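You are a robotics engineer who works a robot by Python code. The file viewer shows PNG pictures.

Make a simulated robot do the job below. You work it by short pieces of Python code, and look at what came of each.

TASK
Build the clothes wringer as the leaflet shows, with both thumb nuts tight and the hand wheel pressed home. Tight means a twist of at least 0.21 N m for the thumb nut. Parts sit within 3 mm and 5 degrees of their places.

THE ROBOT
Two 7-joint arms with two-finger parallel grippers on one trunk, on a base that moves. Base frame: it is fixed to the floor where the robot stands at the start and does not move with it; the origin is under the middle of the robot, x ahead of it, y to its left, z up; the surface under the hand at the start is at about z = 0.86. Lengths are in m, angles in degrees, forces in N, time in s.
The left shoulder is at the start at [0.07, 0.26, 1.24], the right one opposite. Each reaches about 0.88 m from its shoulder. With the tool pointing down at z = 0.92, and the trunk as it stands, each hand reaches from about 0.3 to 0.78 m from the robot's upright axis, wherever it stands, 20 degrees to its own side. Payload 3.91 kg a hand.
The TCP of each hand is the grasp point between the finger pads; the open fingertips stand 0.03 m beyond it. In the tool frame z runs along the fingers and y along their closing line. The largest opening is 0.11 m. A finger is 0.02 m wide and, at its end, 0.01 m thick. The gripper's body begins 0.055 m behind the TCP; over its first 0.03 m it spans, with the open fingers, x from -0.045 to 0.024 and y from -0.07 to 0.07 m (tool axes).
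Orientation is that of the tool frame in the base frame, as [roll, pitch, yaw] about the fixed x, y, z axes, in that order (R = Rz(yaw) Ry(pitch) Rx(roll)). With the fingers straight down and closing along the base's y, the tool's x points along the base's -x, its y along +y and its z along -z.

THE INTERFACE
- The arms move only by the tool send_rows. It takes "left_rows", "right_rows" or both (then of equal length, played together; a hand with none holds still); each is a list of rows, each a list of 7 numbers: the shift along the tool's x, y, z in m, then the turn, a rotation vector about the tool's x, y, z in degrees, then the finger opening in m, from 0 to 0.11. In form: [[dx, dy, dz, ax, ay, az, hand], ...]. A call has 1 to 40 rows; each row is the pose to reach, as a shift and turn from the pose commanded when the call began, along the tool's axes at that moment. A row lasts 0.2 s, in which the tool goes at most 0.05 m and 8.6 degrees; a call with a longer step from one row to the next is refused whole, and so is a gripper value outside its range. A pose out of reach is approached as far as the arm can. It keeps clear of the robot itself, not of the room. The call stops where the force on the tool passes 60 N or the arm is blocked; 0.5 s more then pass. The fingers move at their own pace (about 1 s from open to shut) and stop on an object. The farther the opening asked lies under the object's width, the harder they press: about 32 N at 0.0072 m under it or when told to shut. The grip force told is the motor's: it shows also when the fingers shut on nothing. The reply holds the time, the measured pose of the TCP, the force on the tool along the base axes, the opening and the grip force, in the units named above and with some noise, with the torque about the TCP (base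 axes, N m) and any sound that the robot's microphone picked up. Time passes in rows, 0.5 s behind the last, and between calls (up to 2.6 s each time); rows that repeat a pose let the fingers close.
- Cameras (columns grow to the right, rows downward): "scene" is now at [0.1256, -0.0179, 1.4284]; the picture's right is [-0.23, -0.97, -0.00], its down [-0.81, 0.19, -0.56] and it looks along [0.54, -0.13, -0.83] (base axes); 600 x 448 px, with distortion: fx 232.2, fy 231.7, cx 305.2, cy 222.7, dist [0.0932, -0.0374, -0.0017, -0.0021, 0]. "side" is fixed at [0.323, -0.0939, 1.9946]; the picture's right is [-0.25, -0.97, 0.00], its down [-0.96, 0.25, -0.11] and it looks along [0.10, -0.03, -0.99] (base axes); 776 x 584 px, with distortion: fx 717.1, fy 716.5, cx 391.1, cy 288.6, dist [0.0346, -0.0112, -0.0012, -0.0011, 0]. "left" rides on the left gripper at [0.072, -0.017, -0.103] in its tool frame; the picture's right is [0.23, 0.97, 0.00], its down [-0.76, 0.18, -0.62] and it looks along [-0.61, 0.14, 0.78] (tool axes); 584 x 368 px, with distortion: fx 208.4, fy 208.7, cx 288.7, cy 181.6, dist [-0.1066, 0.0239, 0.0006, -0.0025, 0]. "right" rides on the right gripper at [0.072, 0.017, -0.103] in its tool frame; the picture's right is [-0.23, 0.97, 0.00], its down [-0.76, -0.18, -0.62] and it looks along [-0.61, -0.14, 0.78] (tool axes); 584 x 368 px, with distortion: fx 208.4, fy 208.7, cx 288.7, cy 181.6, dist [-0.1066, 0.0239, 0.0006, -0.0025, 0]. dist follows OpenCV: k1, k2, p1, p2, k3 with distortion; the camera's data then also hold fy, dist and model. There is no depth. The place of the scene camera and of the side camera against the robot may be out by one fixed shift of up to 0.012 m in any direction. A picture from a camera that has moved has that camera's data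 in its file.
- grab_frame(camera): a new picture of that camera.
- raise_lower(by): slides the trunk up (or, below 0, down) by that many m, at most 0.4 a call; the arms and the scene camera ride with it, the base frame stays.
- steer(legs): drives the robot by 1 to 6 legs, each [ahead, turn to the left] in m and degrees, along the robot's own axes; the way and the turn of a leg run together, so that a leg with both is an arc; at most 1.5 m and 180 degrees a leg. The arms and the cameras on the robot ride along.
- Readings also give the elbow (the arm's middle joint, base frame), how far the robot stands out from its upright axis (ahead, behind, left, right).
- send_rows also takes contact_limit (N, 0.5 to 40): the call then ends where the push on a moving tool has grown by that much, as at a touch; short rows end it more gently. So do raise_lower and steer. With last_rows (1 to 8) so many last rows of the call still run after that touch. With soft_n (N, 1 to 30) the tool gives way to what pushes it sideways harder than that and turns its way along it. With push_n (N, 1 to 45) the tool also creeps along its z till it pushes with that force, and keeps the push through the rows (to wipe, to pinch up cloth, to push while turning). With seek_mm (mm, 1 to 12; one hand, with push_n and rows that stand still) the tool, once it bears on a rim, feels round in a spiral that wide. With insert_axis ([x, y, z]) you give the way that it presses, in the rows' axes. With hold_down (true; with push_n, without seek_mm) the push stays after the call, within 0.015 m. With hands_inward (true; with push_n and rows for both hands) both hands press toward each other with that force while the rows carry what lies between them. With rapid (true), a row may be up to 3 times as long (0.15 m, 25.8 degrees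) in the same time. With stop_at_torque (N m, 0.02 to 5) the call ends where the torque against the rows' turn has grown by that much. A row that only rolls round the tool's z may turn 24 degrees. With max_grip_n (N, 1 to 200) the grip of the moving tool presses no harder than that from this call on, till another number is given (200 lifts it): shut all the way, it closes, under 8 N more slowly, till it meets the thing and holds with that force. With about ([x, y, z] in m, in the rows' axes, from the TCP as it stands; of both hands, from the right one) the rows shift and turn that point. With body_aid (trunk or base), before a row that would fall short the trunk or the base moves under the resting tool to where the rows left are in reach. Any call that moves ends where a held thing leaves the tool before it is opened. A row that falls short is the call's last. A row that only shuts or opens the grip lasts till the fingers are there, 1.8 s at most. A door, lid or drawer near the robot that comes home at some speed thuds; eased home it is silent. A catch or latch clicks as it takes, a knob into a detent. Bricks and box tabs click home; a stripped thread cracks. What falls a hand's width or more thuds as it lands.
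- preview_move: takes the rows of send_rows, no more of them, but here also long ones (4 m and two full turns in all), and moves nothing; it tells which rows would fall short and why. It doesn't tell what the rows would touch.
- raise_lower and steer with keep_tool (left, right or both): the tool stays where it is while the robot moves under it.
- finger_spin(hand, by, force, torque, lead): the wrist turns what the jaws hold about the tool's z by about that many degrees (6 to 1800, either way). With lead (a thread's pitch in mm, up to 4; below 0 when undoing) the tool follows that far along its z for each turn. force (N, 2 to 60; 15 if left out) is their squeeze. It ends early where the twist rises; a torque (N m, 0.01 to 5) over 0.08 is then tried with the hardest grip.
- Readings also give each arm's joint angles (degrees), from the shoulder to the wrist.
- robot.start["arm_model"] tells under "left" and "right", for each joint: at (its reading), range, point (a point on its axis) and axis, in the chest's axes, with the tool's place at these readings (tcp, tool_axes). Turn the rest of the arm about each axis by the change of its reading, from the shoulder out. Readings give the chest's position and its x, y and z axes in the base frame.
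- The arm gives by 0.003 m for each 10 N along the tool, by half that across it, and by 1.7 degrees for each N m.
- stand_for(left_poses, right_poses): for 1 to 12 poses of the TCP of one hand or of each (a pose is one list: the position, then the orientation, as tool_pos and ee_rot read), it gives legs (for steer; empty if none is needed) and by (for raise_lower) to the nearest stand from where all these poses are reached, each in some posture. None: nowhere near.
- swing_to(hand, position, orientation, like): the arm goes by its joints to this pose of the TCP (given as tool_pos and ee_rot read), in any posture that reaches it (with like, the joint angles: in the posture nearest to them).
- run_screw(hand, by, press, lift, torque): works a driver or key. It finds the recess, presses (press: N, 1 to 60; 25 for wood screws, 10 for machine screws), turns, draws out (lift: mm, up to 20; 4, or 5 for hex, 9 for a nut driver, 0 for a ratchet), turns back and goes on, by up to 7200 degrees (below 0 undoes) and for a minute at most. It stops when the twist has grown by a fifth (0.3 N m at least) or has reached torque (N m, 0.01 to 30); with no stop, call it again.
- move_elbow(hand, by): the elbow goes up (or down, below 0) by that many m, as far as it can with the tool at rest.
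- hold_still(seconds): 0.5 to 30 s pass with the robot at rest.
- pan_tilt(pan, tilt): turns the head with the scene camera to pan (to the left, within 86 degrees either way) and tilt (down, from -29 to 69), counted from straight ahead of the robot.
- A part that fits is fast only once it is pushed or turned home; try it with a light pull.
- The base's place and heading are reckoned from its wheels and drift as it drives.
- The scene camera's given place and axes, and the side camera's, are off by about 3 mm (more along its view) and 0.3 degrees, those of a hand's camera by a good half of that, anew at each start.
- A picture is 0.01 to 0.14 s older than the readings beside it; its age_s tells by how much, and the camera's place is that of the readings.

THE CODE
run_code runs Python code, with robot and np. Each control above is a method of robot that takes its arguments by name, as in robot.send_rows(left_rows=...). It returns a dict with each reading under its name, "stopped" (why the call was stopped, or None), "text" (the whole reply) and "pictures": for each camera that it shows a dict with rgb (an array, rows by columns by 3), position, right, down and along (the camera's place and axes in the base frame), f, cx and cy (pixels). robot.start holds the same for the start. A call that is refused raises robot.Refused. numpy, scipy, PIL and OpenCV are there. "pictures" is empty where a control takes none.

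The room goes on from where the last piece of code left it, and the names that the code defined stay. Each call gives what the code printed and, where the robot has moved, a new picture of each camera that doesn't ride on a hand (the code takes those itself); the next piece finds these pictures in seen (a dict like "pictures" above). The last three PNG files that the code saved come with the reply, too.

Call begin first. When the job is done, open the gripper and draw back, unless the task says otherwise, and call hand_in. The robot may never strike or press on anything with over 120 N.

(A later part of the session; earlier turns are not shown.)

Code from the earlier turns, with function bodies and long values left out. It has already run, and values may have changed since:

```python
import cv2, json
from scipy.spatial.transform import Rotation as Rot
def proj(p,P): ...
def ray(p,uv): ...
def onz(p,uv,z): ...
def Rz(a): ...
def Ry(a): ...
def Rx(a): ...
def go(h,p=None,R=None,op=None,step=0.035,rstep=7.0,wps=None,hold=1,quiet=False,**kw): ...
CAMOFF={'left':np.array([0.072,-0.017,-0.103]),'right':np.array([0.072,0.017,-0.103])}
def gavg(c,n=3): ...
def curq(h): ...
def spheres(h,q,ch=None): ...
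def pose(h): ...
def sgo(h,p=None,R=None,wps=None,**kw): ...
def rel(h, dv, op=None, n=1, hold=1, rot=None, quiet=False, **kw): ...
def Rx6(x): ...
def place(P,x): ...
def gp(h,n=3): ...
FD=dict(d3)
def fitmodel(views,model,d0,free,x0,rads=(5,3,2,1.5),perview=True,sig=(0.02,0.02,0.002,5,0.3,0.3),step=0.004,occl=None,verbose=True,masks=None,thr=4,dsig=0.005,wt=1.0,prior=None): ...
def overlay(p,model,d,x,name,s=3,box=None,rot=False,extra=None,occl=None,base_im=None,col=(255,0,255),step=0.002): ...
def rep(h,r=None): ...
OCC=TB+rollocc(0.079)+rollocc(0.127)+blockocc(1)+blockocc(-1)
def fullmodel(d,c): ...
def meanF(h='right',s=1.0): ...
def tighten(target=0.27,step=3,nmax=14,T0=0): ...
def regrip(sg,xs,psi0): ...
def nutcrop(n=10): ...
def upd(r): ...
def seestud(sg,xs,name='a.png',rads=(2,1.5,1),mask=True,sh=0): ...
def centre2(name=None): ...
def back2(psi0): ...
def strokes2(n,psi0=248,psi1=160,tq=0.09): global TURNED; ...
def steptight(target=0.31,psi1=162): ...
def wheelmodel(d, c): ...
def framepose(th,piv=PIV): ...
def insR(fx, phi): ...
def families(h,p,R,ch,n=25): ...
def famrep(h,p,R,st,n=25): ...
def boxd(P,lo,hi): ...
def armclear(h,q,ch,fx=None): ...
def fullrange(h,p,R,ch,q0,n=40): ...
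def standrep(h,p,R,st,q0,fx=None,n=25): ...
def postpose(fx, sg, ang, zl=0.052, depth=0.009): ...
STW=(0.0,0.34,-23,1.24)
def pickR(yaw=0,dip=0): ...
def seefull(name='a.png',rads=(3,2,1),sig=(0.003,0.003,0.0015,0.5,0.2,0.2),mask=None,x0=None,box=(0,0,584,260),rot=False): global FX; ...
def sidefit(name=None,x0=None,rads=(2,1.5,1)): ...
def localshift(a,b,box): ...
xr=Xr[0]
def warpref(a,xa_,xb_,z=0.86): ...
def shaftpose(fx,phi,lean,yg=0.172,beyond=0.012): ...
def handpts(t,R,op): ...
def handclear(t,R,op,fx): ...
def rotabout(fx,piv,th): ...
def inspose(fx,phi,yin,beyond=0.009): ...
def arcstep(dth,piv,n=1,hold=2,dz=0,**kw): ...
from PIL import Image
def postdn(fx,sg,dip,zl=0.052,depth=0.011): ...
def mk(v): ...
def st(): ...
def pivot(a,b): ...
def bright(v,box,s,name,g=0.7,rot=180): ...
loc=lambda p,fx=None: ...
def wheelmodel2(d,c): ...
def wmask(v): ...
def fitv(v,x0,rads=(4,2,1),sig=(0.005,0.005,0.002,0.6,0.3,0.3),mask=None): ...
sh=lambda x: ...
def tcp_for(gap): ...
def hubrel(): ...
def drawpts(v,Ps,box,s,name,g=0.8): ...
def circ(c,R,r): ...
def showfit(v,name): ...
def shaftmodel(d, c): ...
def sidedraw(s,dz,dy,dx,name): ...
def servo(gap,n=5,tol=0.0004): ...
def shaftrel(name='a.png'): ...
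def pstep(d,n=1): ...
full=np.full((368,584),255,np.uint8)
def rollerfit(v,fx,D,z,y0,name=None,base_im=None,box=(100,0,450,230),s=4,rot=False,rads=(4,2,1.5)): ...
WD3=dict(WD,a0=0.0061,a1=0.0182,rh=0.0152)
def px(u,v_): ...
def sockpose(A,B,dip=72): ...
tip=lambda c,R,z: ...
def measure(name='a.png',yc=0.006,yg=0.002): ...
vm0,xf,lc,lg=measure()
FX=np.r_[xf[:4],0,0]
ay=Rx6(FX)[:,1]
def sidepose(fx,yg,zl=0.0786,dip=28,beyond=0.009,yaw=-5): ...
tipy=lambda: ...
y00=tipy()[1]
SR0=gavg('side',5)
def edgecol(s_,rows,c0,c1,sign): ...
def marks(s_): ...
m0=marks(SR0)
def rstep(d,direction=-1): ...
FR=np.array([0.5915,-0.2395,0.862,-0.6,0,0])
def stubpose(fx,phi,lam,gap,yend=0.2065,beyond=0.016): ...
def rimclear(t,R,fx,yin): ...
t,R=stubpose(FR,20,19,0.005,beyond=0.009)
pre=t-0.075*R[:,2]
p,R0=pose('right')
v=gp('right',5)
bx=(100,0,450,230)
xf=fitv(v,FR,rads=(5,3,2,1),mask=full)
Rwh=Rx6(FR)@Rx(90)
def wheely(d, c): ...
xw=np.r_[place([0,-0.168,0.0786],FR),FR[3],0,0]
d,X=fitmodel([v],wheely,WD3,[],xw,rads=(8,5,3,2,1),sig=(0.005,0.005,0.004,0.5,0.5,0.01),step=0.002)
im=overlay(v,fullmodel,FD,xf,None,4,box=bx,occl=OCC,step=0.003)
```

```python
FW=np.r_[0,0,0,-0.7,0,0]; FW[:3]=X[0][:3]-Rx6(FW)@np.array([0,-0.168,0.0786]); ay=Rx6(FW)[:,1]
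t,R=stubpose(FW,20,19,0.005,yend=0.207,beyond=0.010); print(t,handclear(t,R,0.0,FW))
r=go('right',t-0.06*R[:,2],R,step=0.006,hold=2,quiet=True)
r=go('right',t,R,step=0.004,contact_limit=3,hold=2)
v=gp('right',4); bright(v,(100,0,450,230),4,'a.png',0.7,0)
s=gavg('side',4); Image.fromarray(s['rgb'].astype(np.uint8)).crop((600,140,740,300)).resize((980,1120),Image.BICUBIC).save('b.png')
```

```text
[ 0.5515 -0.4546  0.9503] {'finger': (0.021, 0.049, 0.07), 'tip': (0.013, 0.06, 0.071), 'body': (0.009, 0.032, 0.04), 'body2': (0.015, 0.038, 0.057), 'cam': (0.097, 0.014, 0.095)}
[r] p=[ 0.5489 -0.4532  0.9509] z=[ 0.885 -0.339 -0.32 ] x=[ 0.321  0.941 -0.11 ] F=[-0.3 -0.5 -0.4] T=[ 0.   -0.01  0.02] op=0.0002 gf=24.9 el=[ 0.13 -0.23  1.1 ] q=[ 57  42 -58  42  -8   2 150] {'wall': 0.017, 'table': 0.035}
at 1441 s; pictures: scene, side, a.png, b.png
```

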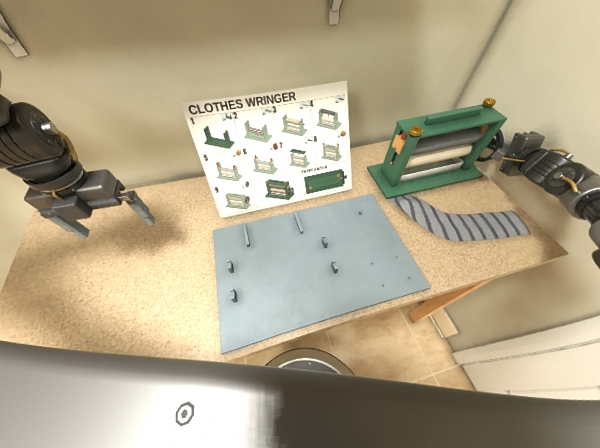

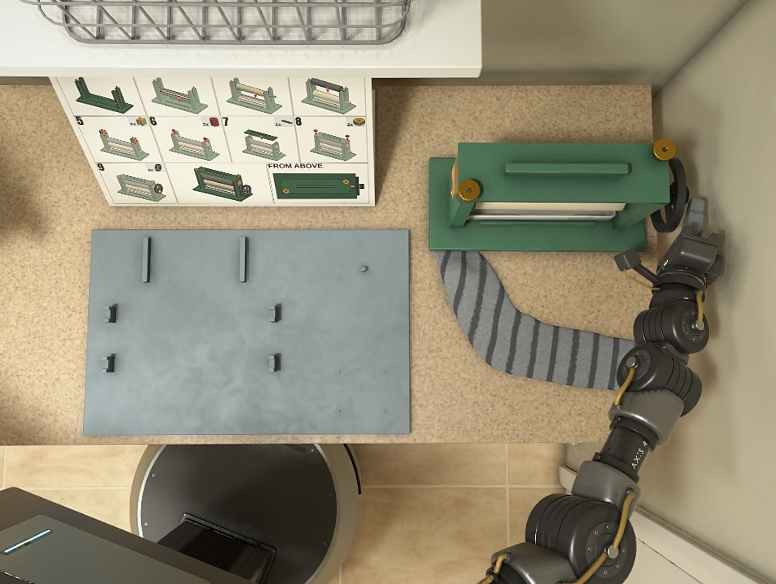

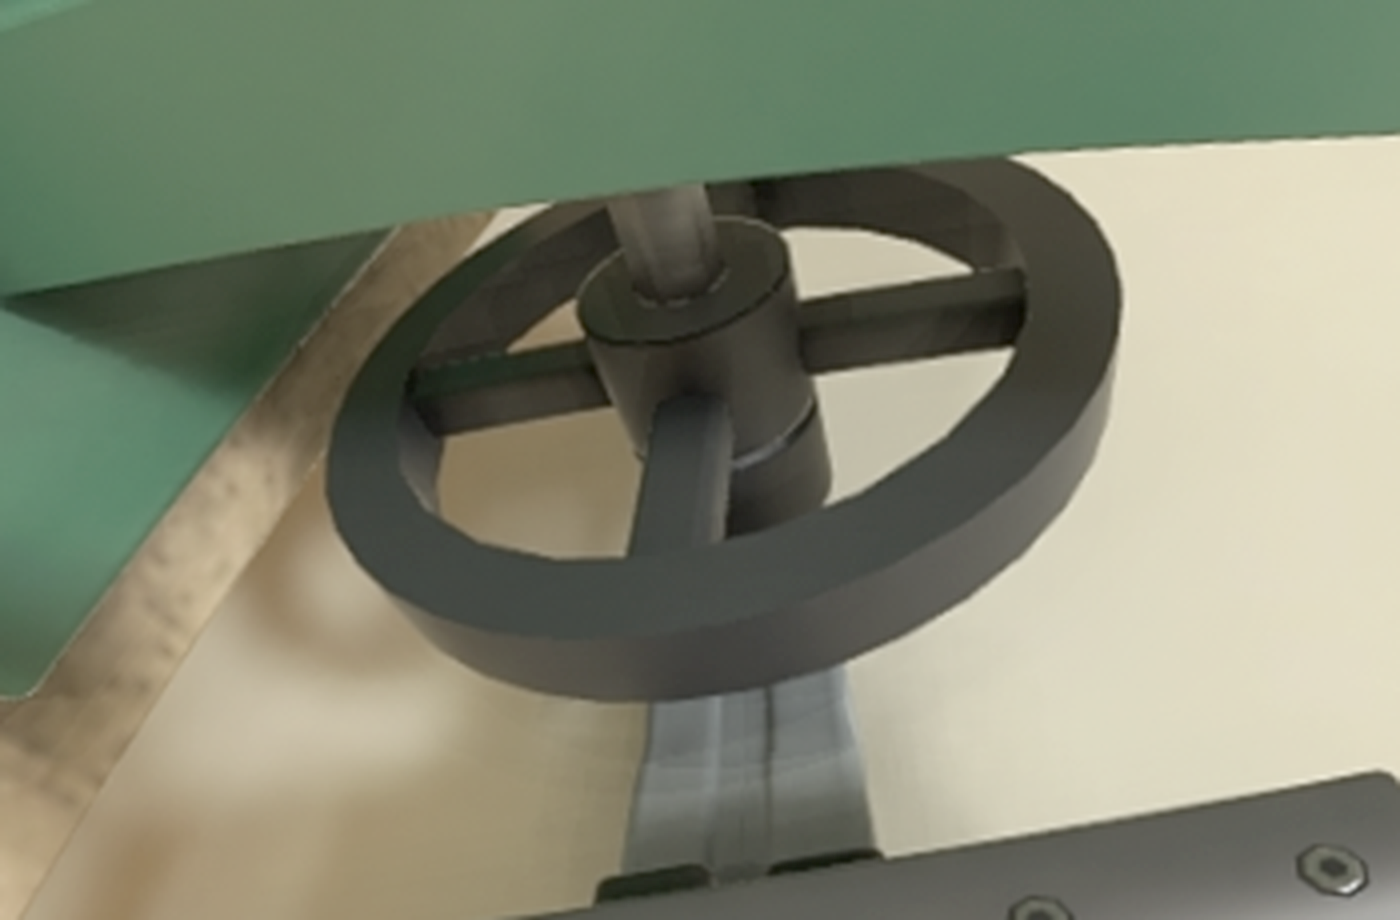

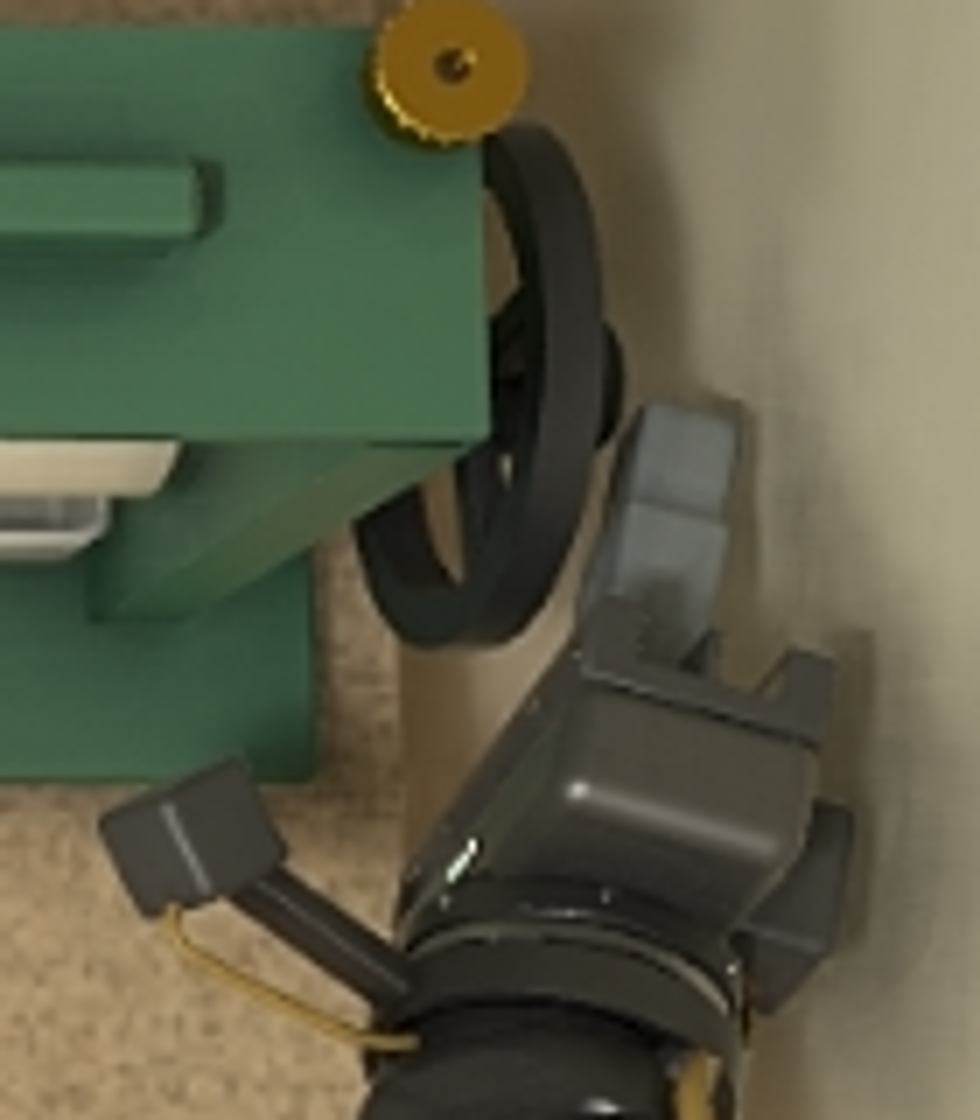

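```python
rel('right',0.003*R[:,2],hold=1,quiet=True)
SR0=gavg('side',5)
def marks(s_): return np.array([edgecol(s_,(204,209),606,628,-1),edgecol(s_,(186,192),680,696,1)])
m0=marks(SR0); print(m0)
r=rel('right',0.009*ay,n=10,hold=0,contact_limit=3.5); print(np.round(meanF(),1))
tipy=lambda: Rx6(FW).T@(pose('right')[0]-FW[:3]); y00=tipy()[1]
for i in range(16):
    F,tr,m=rstep(0.001 if i<4 else 0.0007,direction=1)
    if F[1]<-15 or m.mean()<-1.7: break
```

```text
[624.0142 688.021 ]
[r] p=[ 0.5516 -0.4498  0.9475] z=[ 0.884 -0.339 -0.322] x=[ 0.321  0.941 -0.111] F=[-1.1 -1.4 -1.4] T=[-0.03  0.02 -0.06] op=0.0002 gf=24.8 el=[ 0.13 -0.23  1.09] q=[ 57  42 -58  42  -8   1 149] {'wall': 0.02, 'table': 0.034} STOP:stopped in row 10 (right hand): the force on the tool changed by as much as was asked; the commanded pose now  
[-0.6 -1.8 -1.1]
F [-1.3 -3.3 -1.3] tcp travel -0.1 roller, stub mm [-0. -0.]
F [-1.4 -3.7 -1.3] tcp travel -0.2 roller, stub mm [-0.1 -0.1]
F [ 0.4 -5.9 -0.1] tcp travel -0.3 roller, stub mm [-0.1 -0.1]
F [ 0.8 -7.6 -0.1] tcp travel -0.4 roller, stub mm [-0.  -0.1]
F [ 0.2 -7.7  0.3] tcp travel -0.4 roller, stub mm [-0.1 -0.1]
F [ 1.1 -9.4  0.1] tcp travel -0.9 roller, stub mm [-0.1 -0.1]
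F [ 0.7 -9.7 -0. ] tcp travel -1.0 roller, stub mm [-0.1 -0.2]
F [-0.9 -8.8  0.6] tcp travel -2.3 roller, stub mm [-1.8 -1.7]
at 1453 s; pictures: scene, side
```

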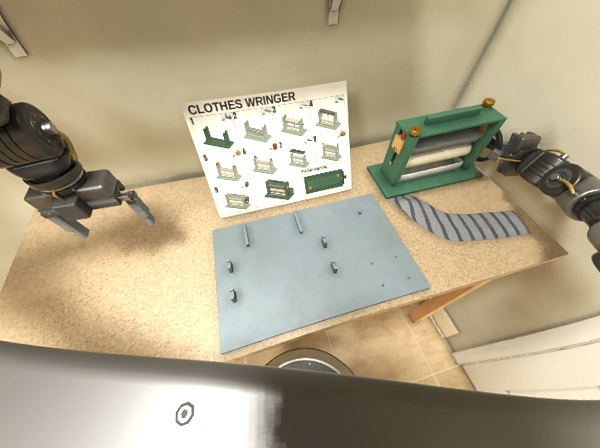

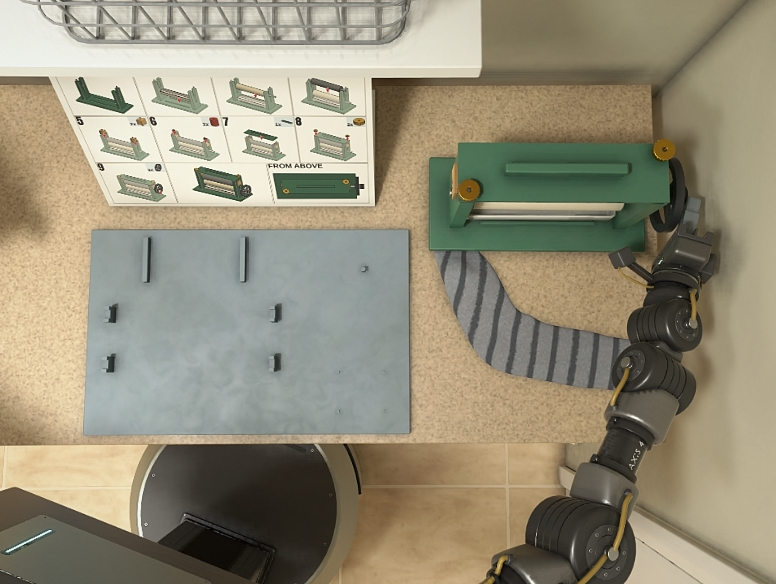

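```python
rel('right',-0.0085*ay,n=3,hold=1); print(np.round(meanF(),1))
R=pose('right')[1]
r=rel('right',-0.085*R[:,2],n=12,hold=1,contact_limit=4)
vW=gp('right',5)
R0=vm0['tcp'][1]
r=sgo('right',wps=[(np.array([0.44,-0.32,1.02]),R),(np.array([0.45,-0.17,1.02]),R0),vm0['tcp']],op=0.09,hold=3)
vm3,xf,lc,lg=measure('a.png',-0.0015,-0.0015)
```

```text
[r] p=[ 0.5522 -0.4502  0.949 ] z=[ 0.884 -0.339 -0.322] x=[ 0.321  0.941 -0.11 ] F=[-0.2  0.5 -1. ] T=[0.04 0.01 0.01] op=0.0002 gf=24.8 el=[ 0.13 -0.23  1.1 ] q=[ 57  42 -57  42  -8   2 149] {'wall': 0.019, 'table': 0.036}  
[ 0.2 -0.3  0.2]
[r] p=[ 0.4763 -0.4216  0.9748] z=[ 0.883 -0.34  -0.322] x=[ 0.322  0.94  -0.11 ] F=[-0.2  0.3  0.9] T=[-0.01  0.03  0.01] op=0.0002 gf=25.2 el=[ 0.02 -0.27  1.11] q=[ 46  58 -54  73  -6 -12 156] {'wall': 0.049}  
[r] p=[ 0.4982 -0.1071  0.9786] z=[ 0.885 -0.01  -0.465] x=[-0.465  0.012 -0.885] F=[-1.1  0.7  1.2] T=[-0.01  0.01  0.04] op=0.0906 gf=0.1 el=[ 0.06 -0.26  1.1 ] q=[ 53  52 -68 112 -18 -40  82]   
{} n [500] mad 0.19 [[ 0.5905 -0.2415  0.8619 -0.6411 -0.3852  0.4368]]
roller in frame [ 0.  -2.  78.2]
roller in frame [  1.3  -1.6 126.3]
at 1464 s; pictures: scene, side, a.png
```

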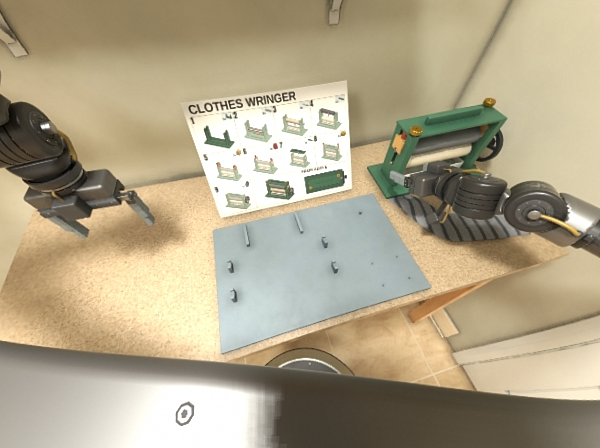

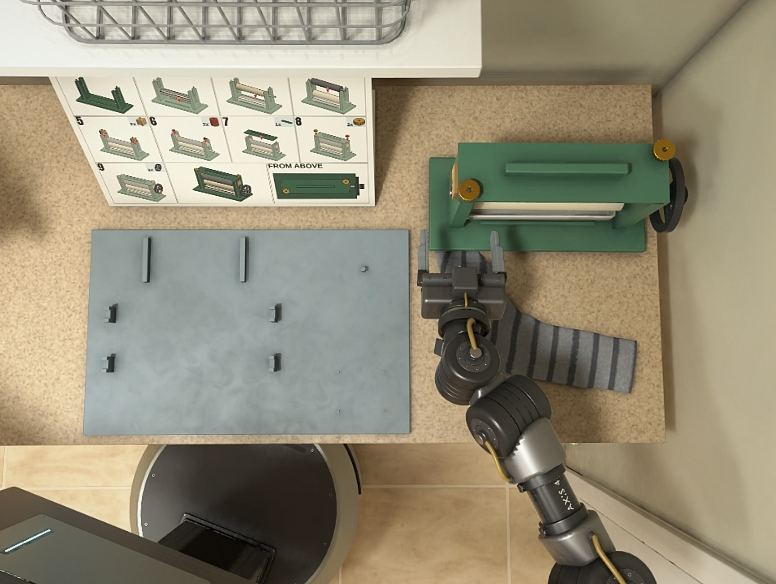

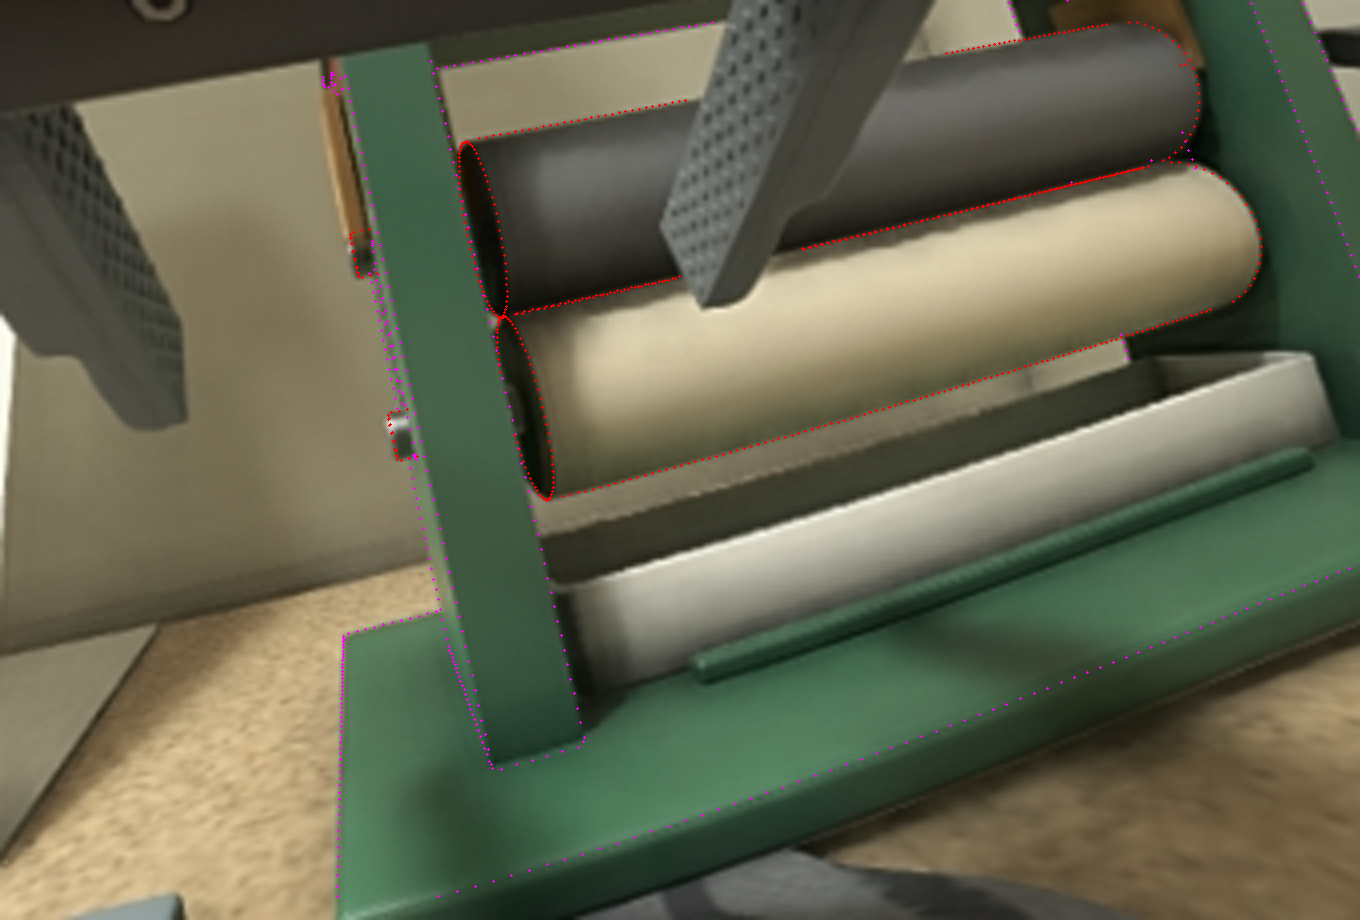

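```python
FX=np.r_[xf[:4],0,0]
Rq=Rx6(FX)@pickR(0,30)
def campose(y,x=-0.175,z=0.095): return place([x,y,z],FX)-Rq@CAMOFF['right']
print(handclear(campose(0.115),Rq,0.11,FX))
r=sgo('right',campose(0.115),Rq,op=0.11,hold=3); vL=gp('right',6)
r=sgo('right',campose(0.0),Rq,hold=3); vM=gp('right',6)
r=sgo('right',campose(-0.115),Rq,hold=3); vR=gp('right',6)
def rectify(v,fx,x,y0,y1,z0,z1,s=10000):
    ys=np.linspace(y0,y1,int(abs(y1-y0)*s)); zs=np.linspace(z0,z1,int(abs(z1-z0)*s)); Y,Z=np.meshgrid(ys,zs)
    uv=proj(v,place(np.c_[np.full(Y.size,x),Y.ravel(),Z.ravel()],fx)).astype(np.float32)
    return cv2.remap(v['rgb'].astype(np.float32),uv[:,0].reshape(Y.shape),uv[:,1].reshape(Y.shape),cv2.INTER_CUBIC)
xL=fitv(vL,FX,mask=full); xR=fitv(vR,FX,mask=full); xM=fitv(vM,FX,mask=full)
a=rectify(vL,xL,0,0.16,0.09,0.2,0.0,6000); b=rectify(vR,xR,0,-0.09,-0.22,0.2,0.0,6000)
Image.fromarray((255*(np.clip(np.hstack([a,b]),0,255)/255)**0.65).astype(np.uint8)).save('a.png')
bright(vM,(0,0,584,368),2.5,'b.png',0.8,180)
```

```text
{'finger': (0.27, 0.002, 0.097), 'tip': (0.279, 0.0, 0.084), 'body': (0.275, 0.034, 0.114), 'body2': (0.286, 0.057, 0.116), 'cam': (0.338, 0.096, 0.047)}
[r] p=[ 0.5417 -0.1432  0.9681] z=[ 0.866 -0.013 -0.5  ] x=[-0.5    0.005 -0.866] F=[0.3 0.4 0.1] T=[-0.03  0.02  0.  ] op=0.11 gf=0.0 el=[ 0.1  -0.25  1.1 ] q=[ 56  48 -66  99 -23 -32  81]   
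   >> the left forearm leant on something, up to 37 N
[r] p=[ 0.5402 -0.1698  0.9624] z=[ 0.867  0.019 -0.498] x=[-0.498 -0.001 -0.867] F=[-3.8 -3.3  1.9] T=[-0.11 -0.01 -0.41] op=0.11 gf=0.1 el=[ 0.08 -0.26  1.11] q=[ 56  50 -66  95 -23 -26  79]  STOP:stopped in row 4 (left hand): the arm was blocked (forearm on something outside); the commanded pose is now th the left forearm leant on something, up to 37 N
   >> the left forearm leant on something, up to 45 N
[r] p=[ 0.5392 -0.204   0.9656] z=[ 0.868  0.06  -0.492] x=[-0.491 -0.031 -0.87 ] F=[-3.2 14.4  8. ] T=[-0.33 -0.12 -0.31] op=0.1101 gf=0.2 el=[ 0.08 -0.26  1.12] q=[ 57  52 -66  89 -23 -16  76]  STOP:stopped in row 3 (left hand): the arm was blocked (forearm on something outside); the commanded pose is now th the left forearm leant on something, up to 45 N
{} n [317] mad 0.19 [[ 0.59   -0.2411  0.8622 -0.8259 -0.4605  0.2755]]
{} n [53] mad 0.15 [[ 0.5908 -0.2407  0.8615 -0.9056  0.1071  0.0658]]
{} n [87] mad 0.14 [[ 0.5882 -0.2414  0.8627 -0.5761 -0.1799  0.252 ]]
at 1468 s; pictures: scene, side, a.png, b.png
```

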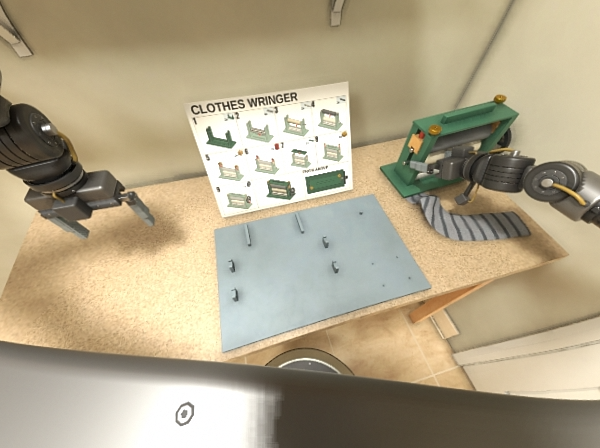

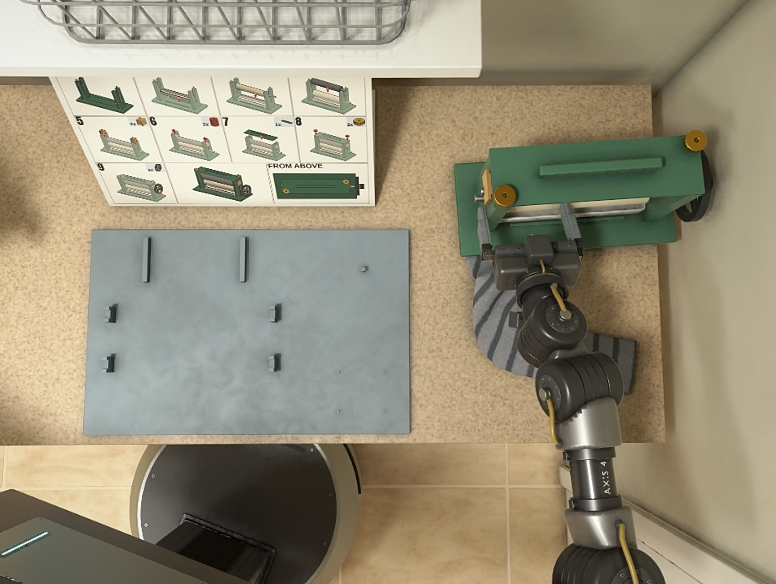

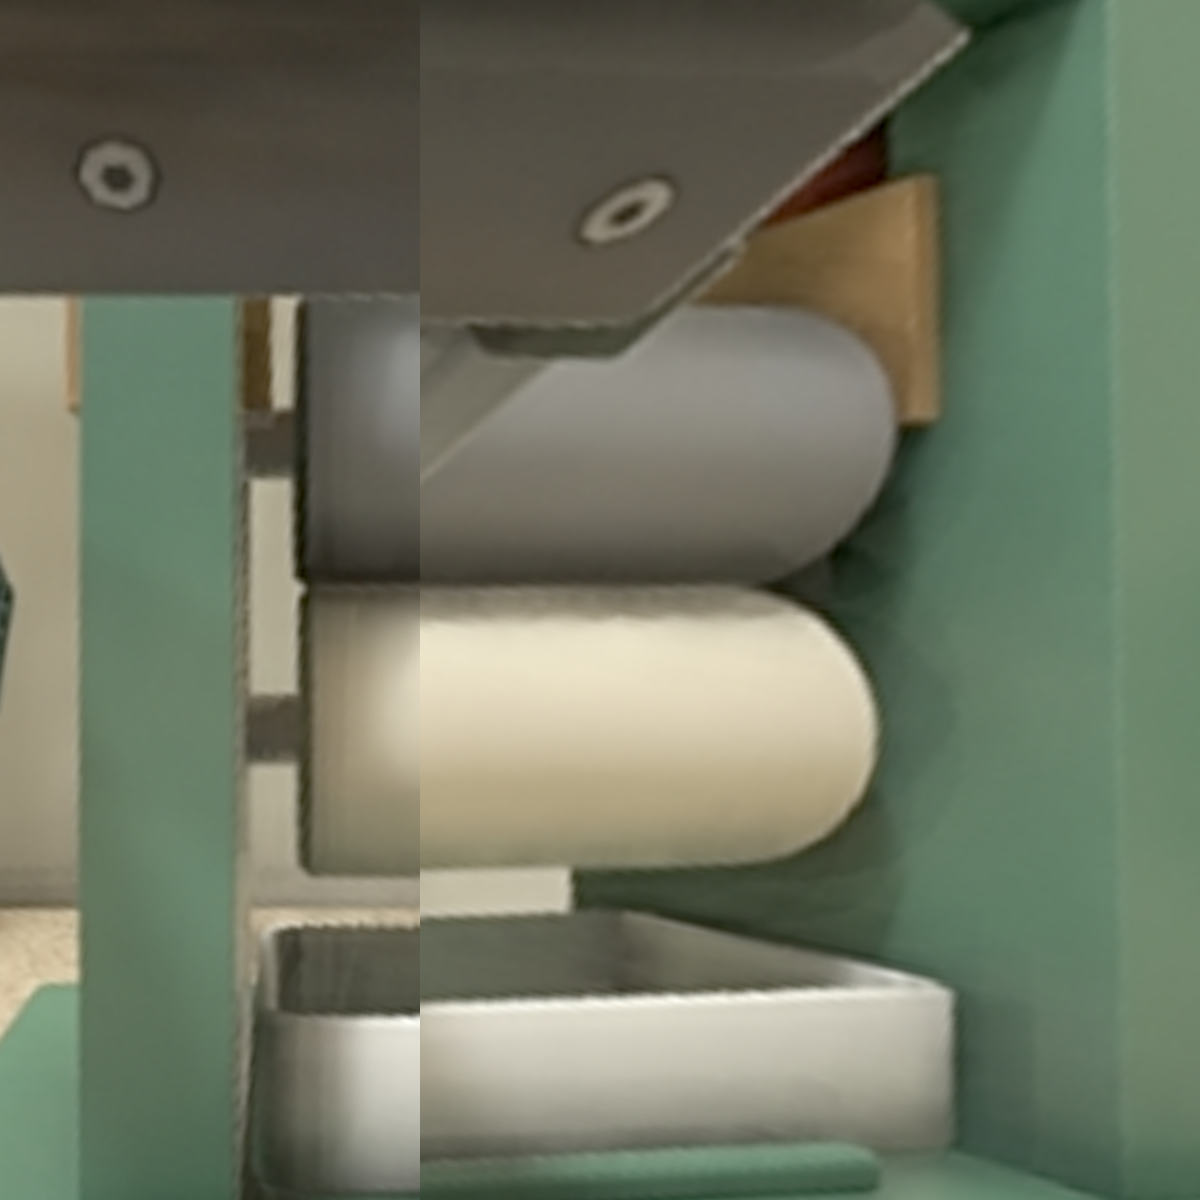

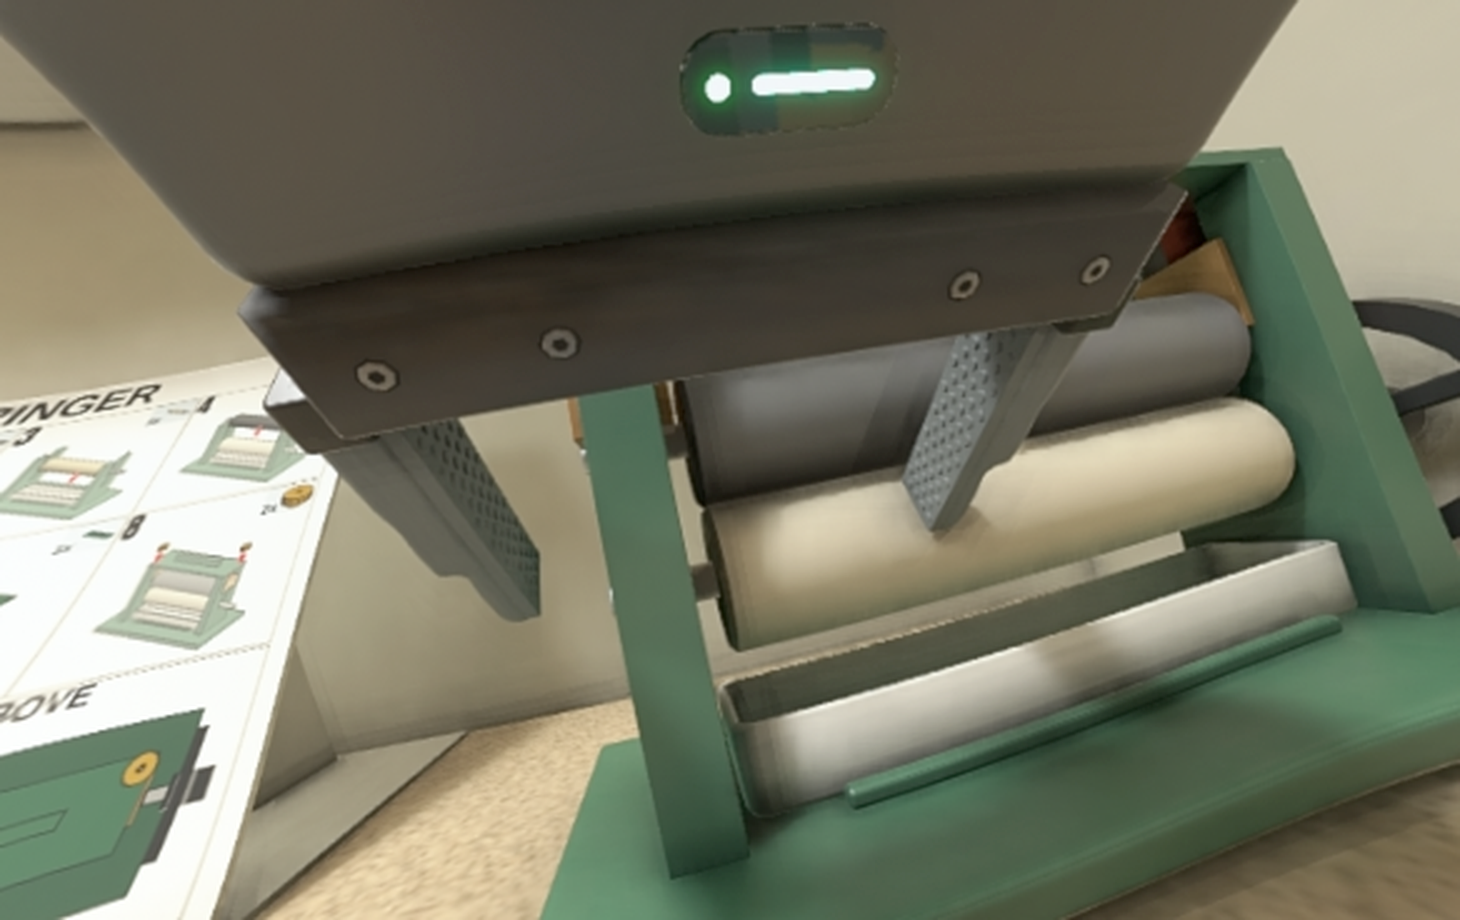

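```python
print(r['text'])
F=meanF(); print(np.round(F,1))
r=rel('right',[-0.004,max(0,F[1])*0.0005,0.003],n=2,hold=1); print(np.round(meanF(),1))
r=rel('right',[-0.05,0.004,0.025],n=5,hold=1,contact_limit=6); print(np.round(meanF(),1))
rep('left'); print(r['text'][-700:])
```

```text
time_s: 1467.9
left_tool_pos: [0.6052, 0.4531, 1.0386]
left_ee_rot: [-179.9, -0.1, -15.9]
left_force: [0.8, -0.9, -0.2]
left_ft_torque: [0.02, 0.01, 0.02]
left_opening: 0.11
left_gripper_force: 0.0
left_joint angles: [134.2, 64.5, -135.2, 132.0, -75.5, 10.3, -8.2]
left_elbow: [0.5793, 0.6806, 1.3569]
right_tool_pos: [0.4355, -0.3412, 0.9656]
right_ee_rot: [179.7, 60.5, 168.7]
right_force: [0.6, 14.7, 8.0]
right_ft_torque: [-0.35, -0.03, -0.31]
right_opening: 0.1101
right_gripper_force: 0.2
right_joint angles: [56.9, 51.8, -66.0, 88.9, -22.9, -15.5, 76.1]
right_elbow: [-0.0251, -0.2768, 1.1173]
right joints allow a turn about the tool's z of: [220.0, -280.0]
the left forearm leant on something, up to 45 N
trunk travel left (down, up): [-0.755, 0.185]
robot x, y, heading: [0.0616, 0.3315, -36.0]
stands out: [0.757, 0.284, 0.671, 0.618]
chest position: [0.0566, 0.3306, 1.2453]
chest axes: [[0.8081, -0.5891, 0.001], [0.5891, 0.8081, -0.0002], [-0.0007, 0.0008, 1.0]]
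head pan, tilt: [5.0, 55.0]
stops so far: 3
stopped in row 3 (left hand): the arm was blocked (forearm on something outside); the commanded pose is now the measured one
[-5.9  8.   7.7]
[r] p=[ 0.539  -0.2045  0.9646] z=[ 0.863  0.063 -0.501] x=[-0.501 -0.025 -0.865] F=[1.5 3.3 1.6] T=[ 0.07  0.02 -0.08] op=0.11 gf=0.1 el=[ 0.08 -0.26  1.12] q=[ 57  52 -66  89 -24 -16  77]   
[ 0.4  2.6 -0.3]
[r] p=[ 0.4871 -0.1998  0.9905] z=[ 0.861  0.063 -0.504] x=[-0.504 -0.023 -0.863] F=[ 0.3 -0.2  0. ] T=[-0.01  0.01  0.04] op=0.11 gf=0.0 el=[ 0.03 -0.28  1.13] q=[ 55  60 -64 102 -25 -18  81]   
[ 0.3 -0.3 -0. ]
[l] p=[0.4988 0.6086 1.0376] z=[ 0.     0.003 -1.   ] x=[ 1.    -0.016 -0.   ] F=[-0.   0.1  0. ] T=[ 0.01 -0.03  0.01] op=0.11 gf=0.1 el=[0.42 0.82 1.35] q=[ 134   65 -135  132  -76   10   -8]   
, -8.2]
left_elbow: [0.5814, 0.6828, 1.3533]
right_tool_pos: [0.3862, -0.3237, 0.9905]
right_ee_rot: [178.6, 59.7, 167.7]
right_force: [0.2, -0.3, 0.0]
right_ft_torque: [-0.01, 0.01, 0.04]
right_opening: 0.11
right_gripper_force: 0.0
right_joint angles: [55.0, 60.2, -63.6, 101.5, -25.4, -18.4, 81.2]
right_elbow: [-0.0745, -0.2833, 1.1342]
right joints allow a turn about the tool's z of: [100.0, -260.0]
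trunk travel left (down, up): [-0.755, 0.185]
robot x, y, heading: [0.0614, 0.3317, -35.9]
stands out: [0.706, 0.284, 0.671, 0.653]
chest position: [0.0571, 0.3305, 1.2449]
chest axes: [[0.809, -0.5879, 0.0], [0.5879, 0.809, 0.0001], [0.0, 0.0, 1.0]]
head pan, tilt: [5.1, 55.0]
stops so far: 3
at 1474 s; pictures: scene, side
```

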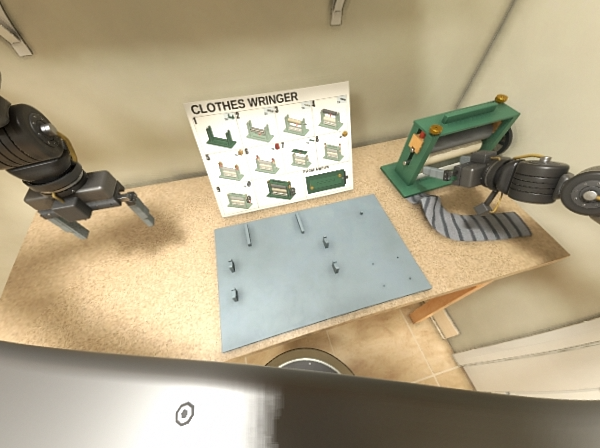

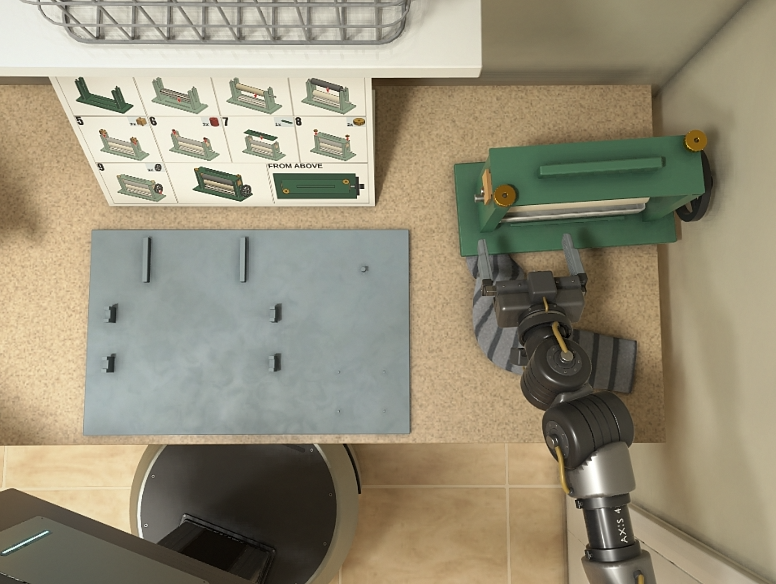

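```python
ims=[]
for pan,tl in ((55,5),(80,10)):
    upd(robot.pan_tilt(pan=pan,tilt=tl)); ims.append(gavg('scene',2))
upd(robot.pan_tilt(pan=5,tilt=55))
for i,p in enumerate(ims): Image.fromarray(p['rgb'].astype(np.uint8)).resize((1200,896),Image.LANCZOS).save('ab'[i]+'.png')
xb=sidefit('c.png',np.array([0.596,-0.285,0.8587,3.5,0.1,0.4]),rads=(10,6,3,2,1)); print(np.round(xb,4),np.round(xr,4))
print([np.round(c,3) for c,r_ in spheres('left',curq('left'))])
```

```text
[ 0.5968 -0.2871  0.8588  3.8017  0.1046  0.4168] [ 0.5947 -0.2433  0.8582 -0.0953  0.0979  0.4475]
[array([0.16 , 0.566, 1.245]), array([0.245, 0.651, 1.281]), array([0.329, 0.736, 1.318]), array([0.416, 0.824, 1.356]), array([0.45 , 0.715, 1.33 ]), array([0.485, 0.606, 1.304]), array([0.499, 0.608, 1.227]), array([0.499, 0.608, 1.147]), array([0.571, 0.624, 1.151]), array([0.49 , 0.659, 1.118]), array([0.488, 0.559, 1.117])]
at 1479 s; pictures: scene, side, a.png, b.png, c.png
```

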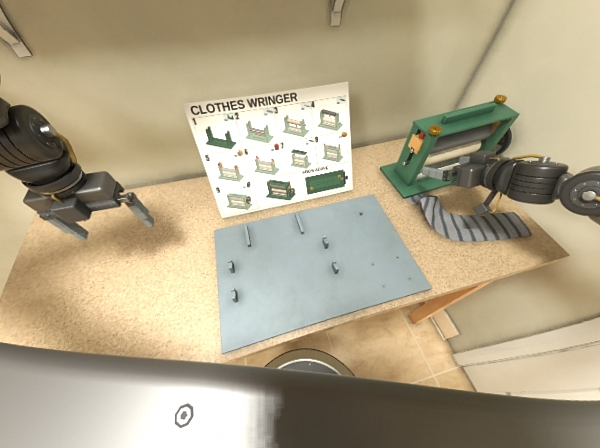

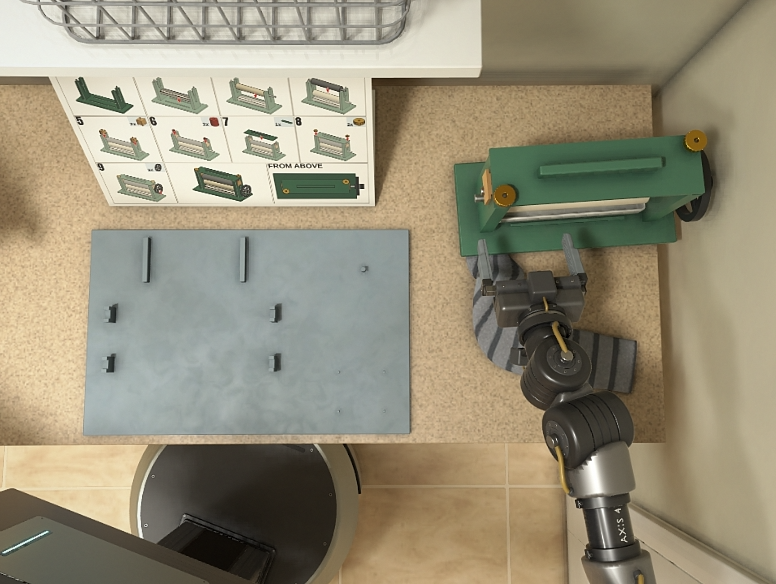

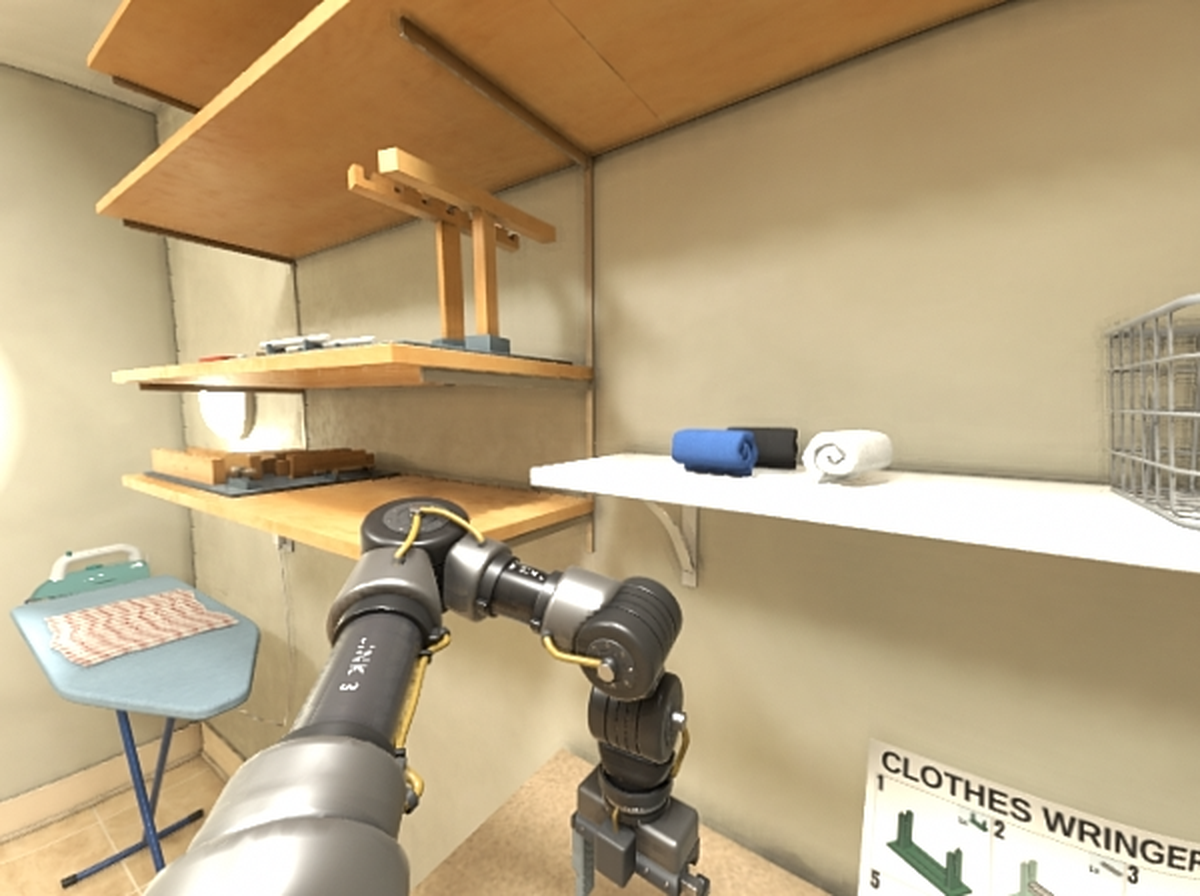

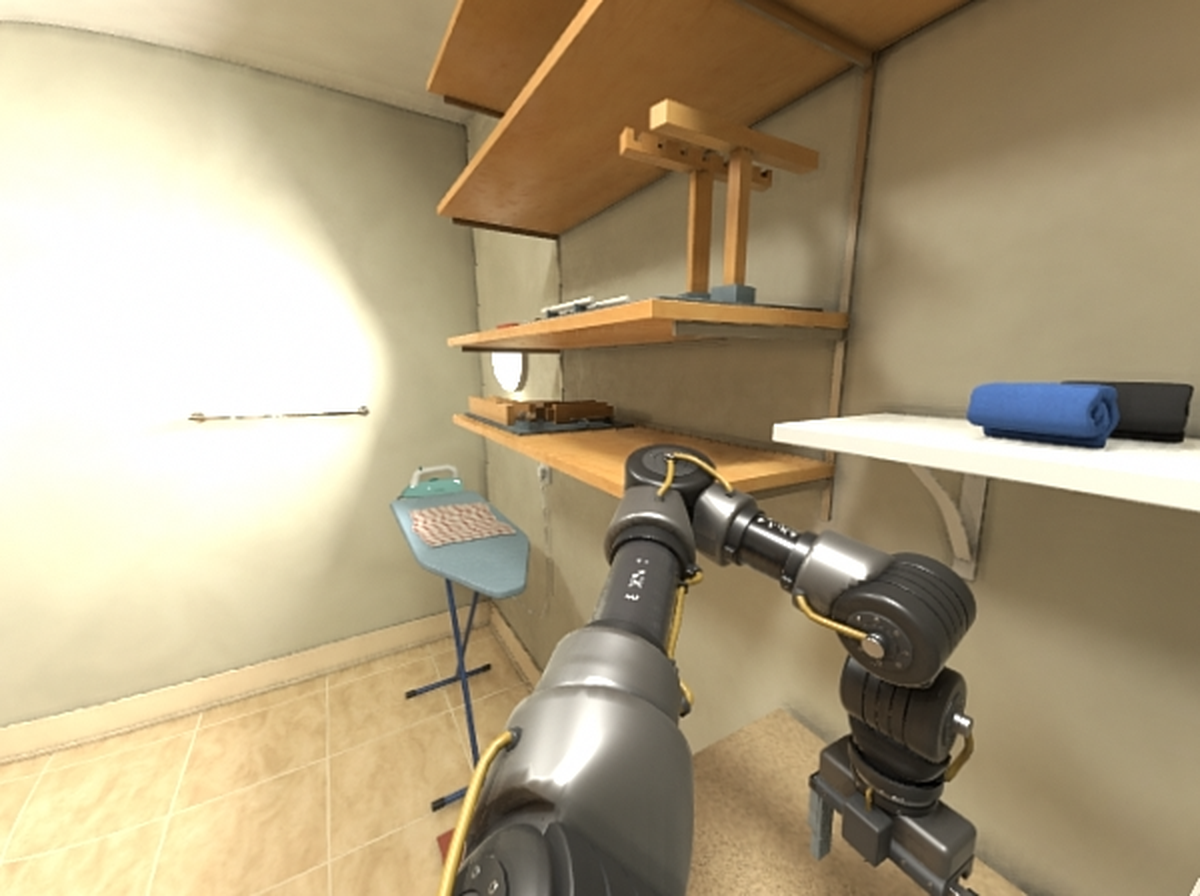

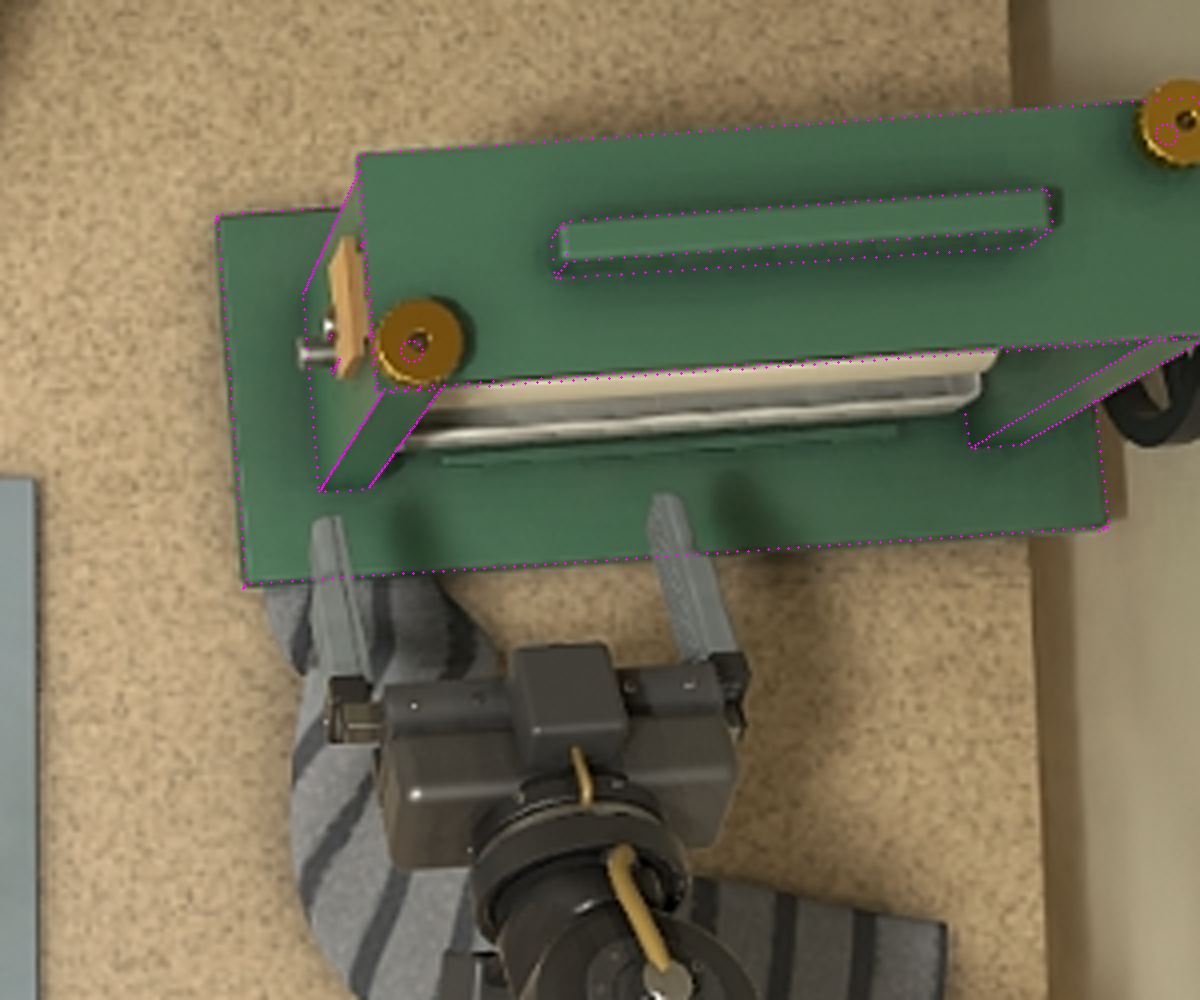

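```python
pa=ims[0]; print(pa['position'])
def onx(p,uv,x):
    v=ray(p,uv); t=(x-p['position'][0])/v[:,0]; return p['position']+v*t[:,None]
for xw_ in (0.80,0.83,0.86):
    w=onx(pa,np.array([[594/2,500/2]]),xw_)[0]
    f=onz(pa,np.array([[123/2,477/2],[355/2,546/2],[520/2,532/2]]),w[2]); print(xw_,np.round(w,3),np.round(f,3).tolist())
print('white shelf corner',np.round(onz(pa,np.array([[531/2,468/2]]),1.436),3), np.round(onx(pa,np.array([[531/2,468/2]]),0.577),3))
print(proj(pa,np.array([[0.416,0.824,1.356]]))*2)
Image.fromarray(pa['rgb'].astype(np.uint8)).crop((150,220,310,340)).resize((1280,960),Image.LANCZOS).save('a.png')
```

```text
[0.1339 0.3876 1.5201]
0.8 [0.8   0.871 1.349] [[0.436, 1.919, 1.349], [0.428, 0.954, 1.349], [0.576, 0.831, 1.349]]
0.83 [0.83  0.892 1.342] [[0.449, 1.988, 1.342], [0.441, 0.979, 1.342], [0.596, 0.85, 1.342]]
0.86 [0.86  0.914 1.334] [[0.463, 2.057, 1.334], [0.454, 1.005, 1.334], [0.616, 0.87, 1.334]]
white shelf corner [[0.585 0.817 1.436]] [[0.577 0.81  1.437]]
[[411.9392 562.7271]]
at 1479 s; pictures: a.png
```

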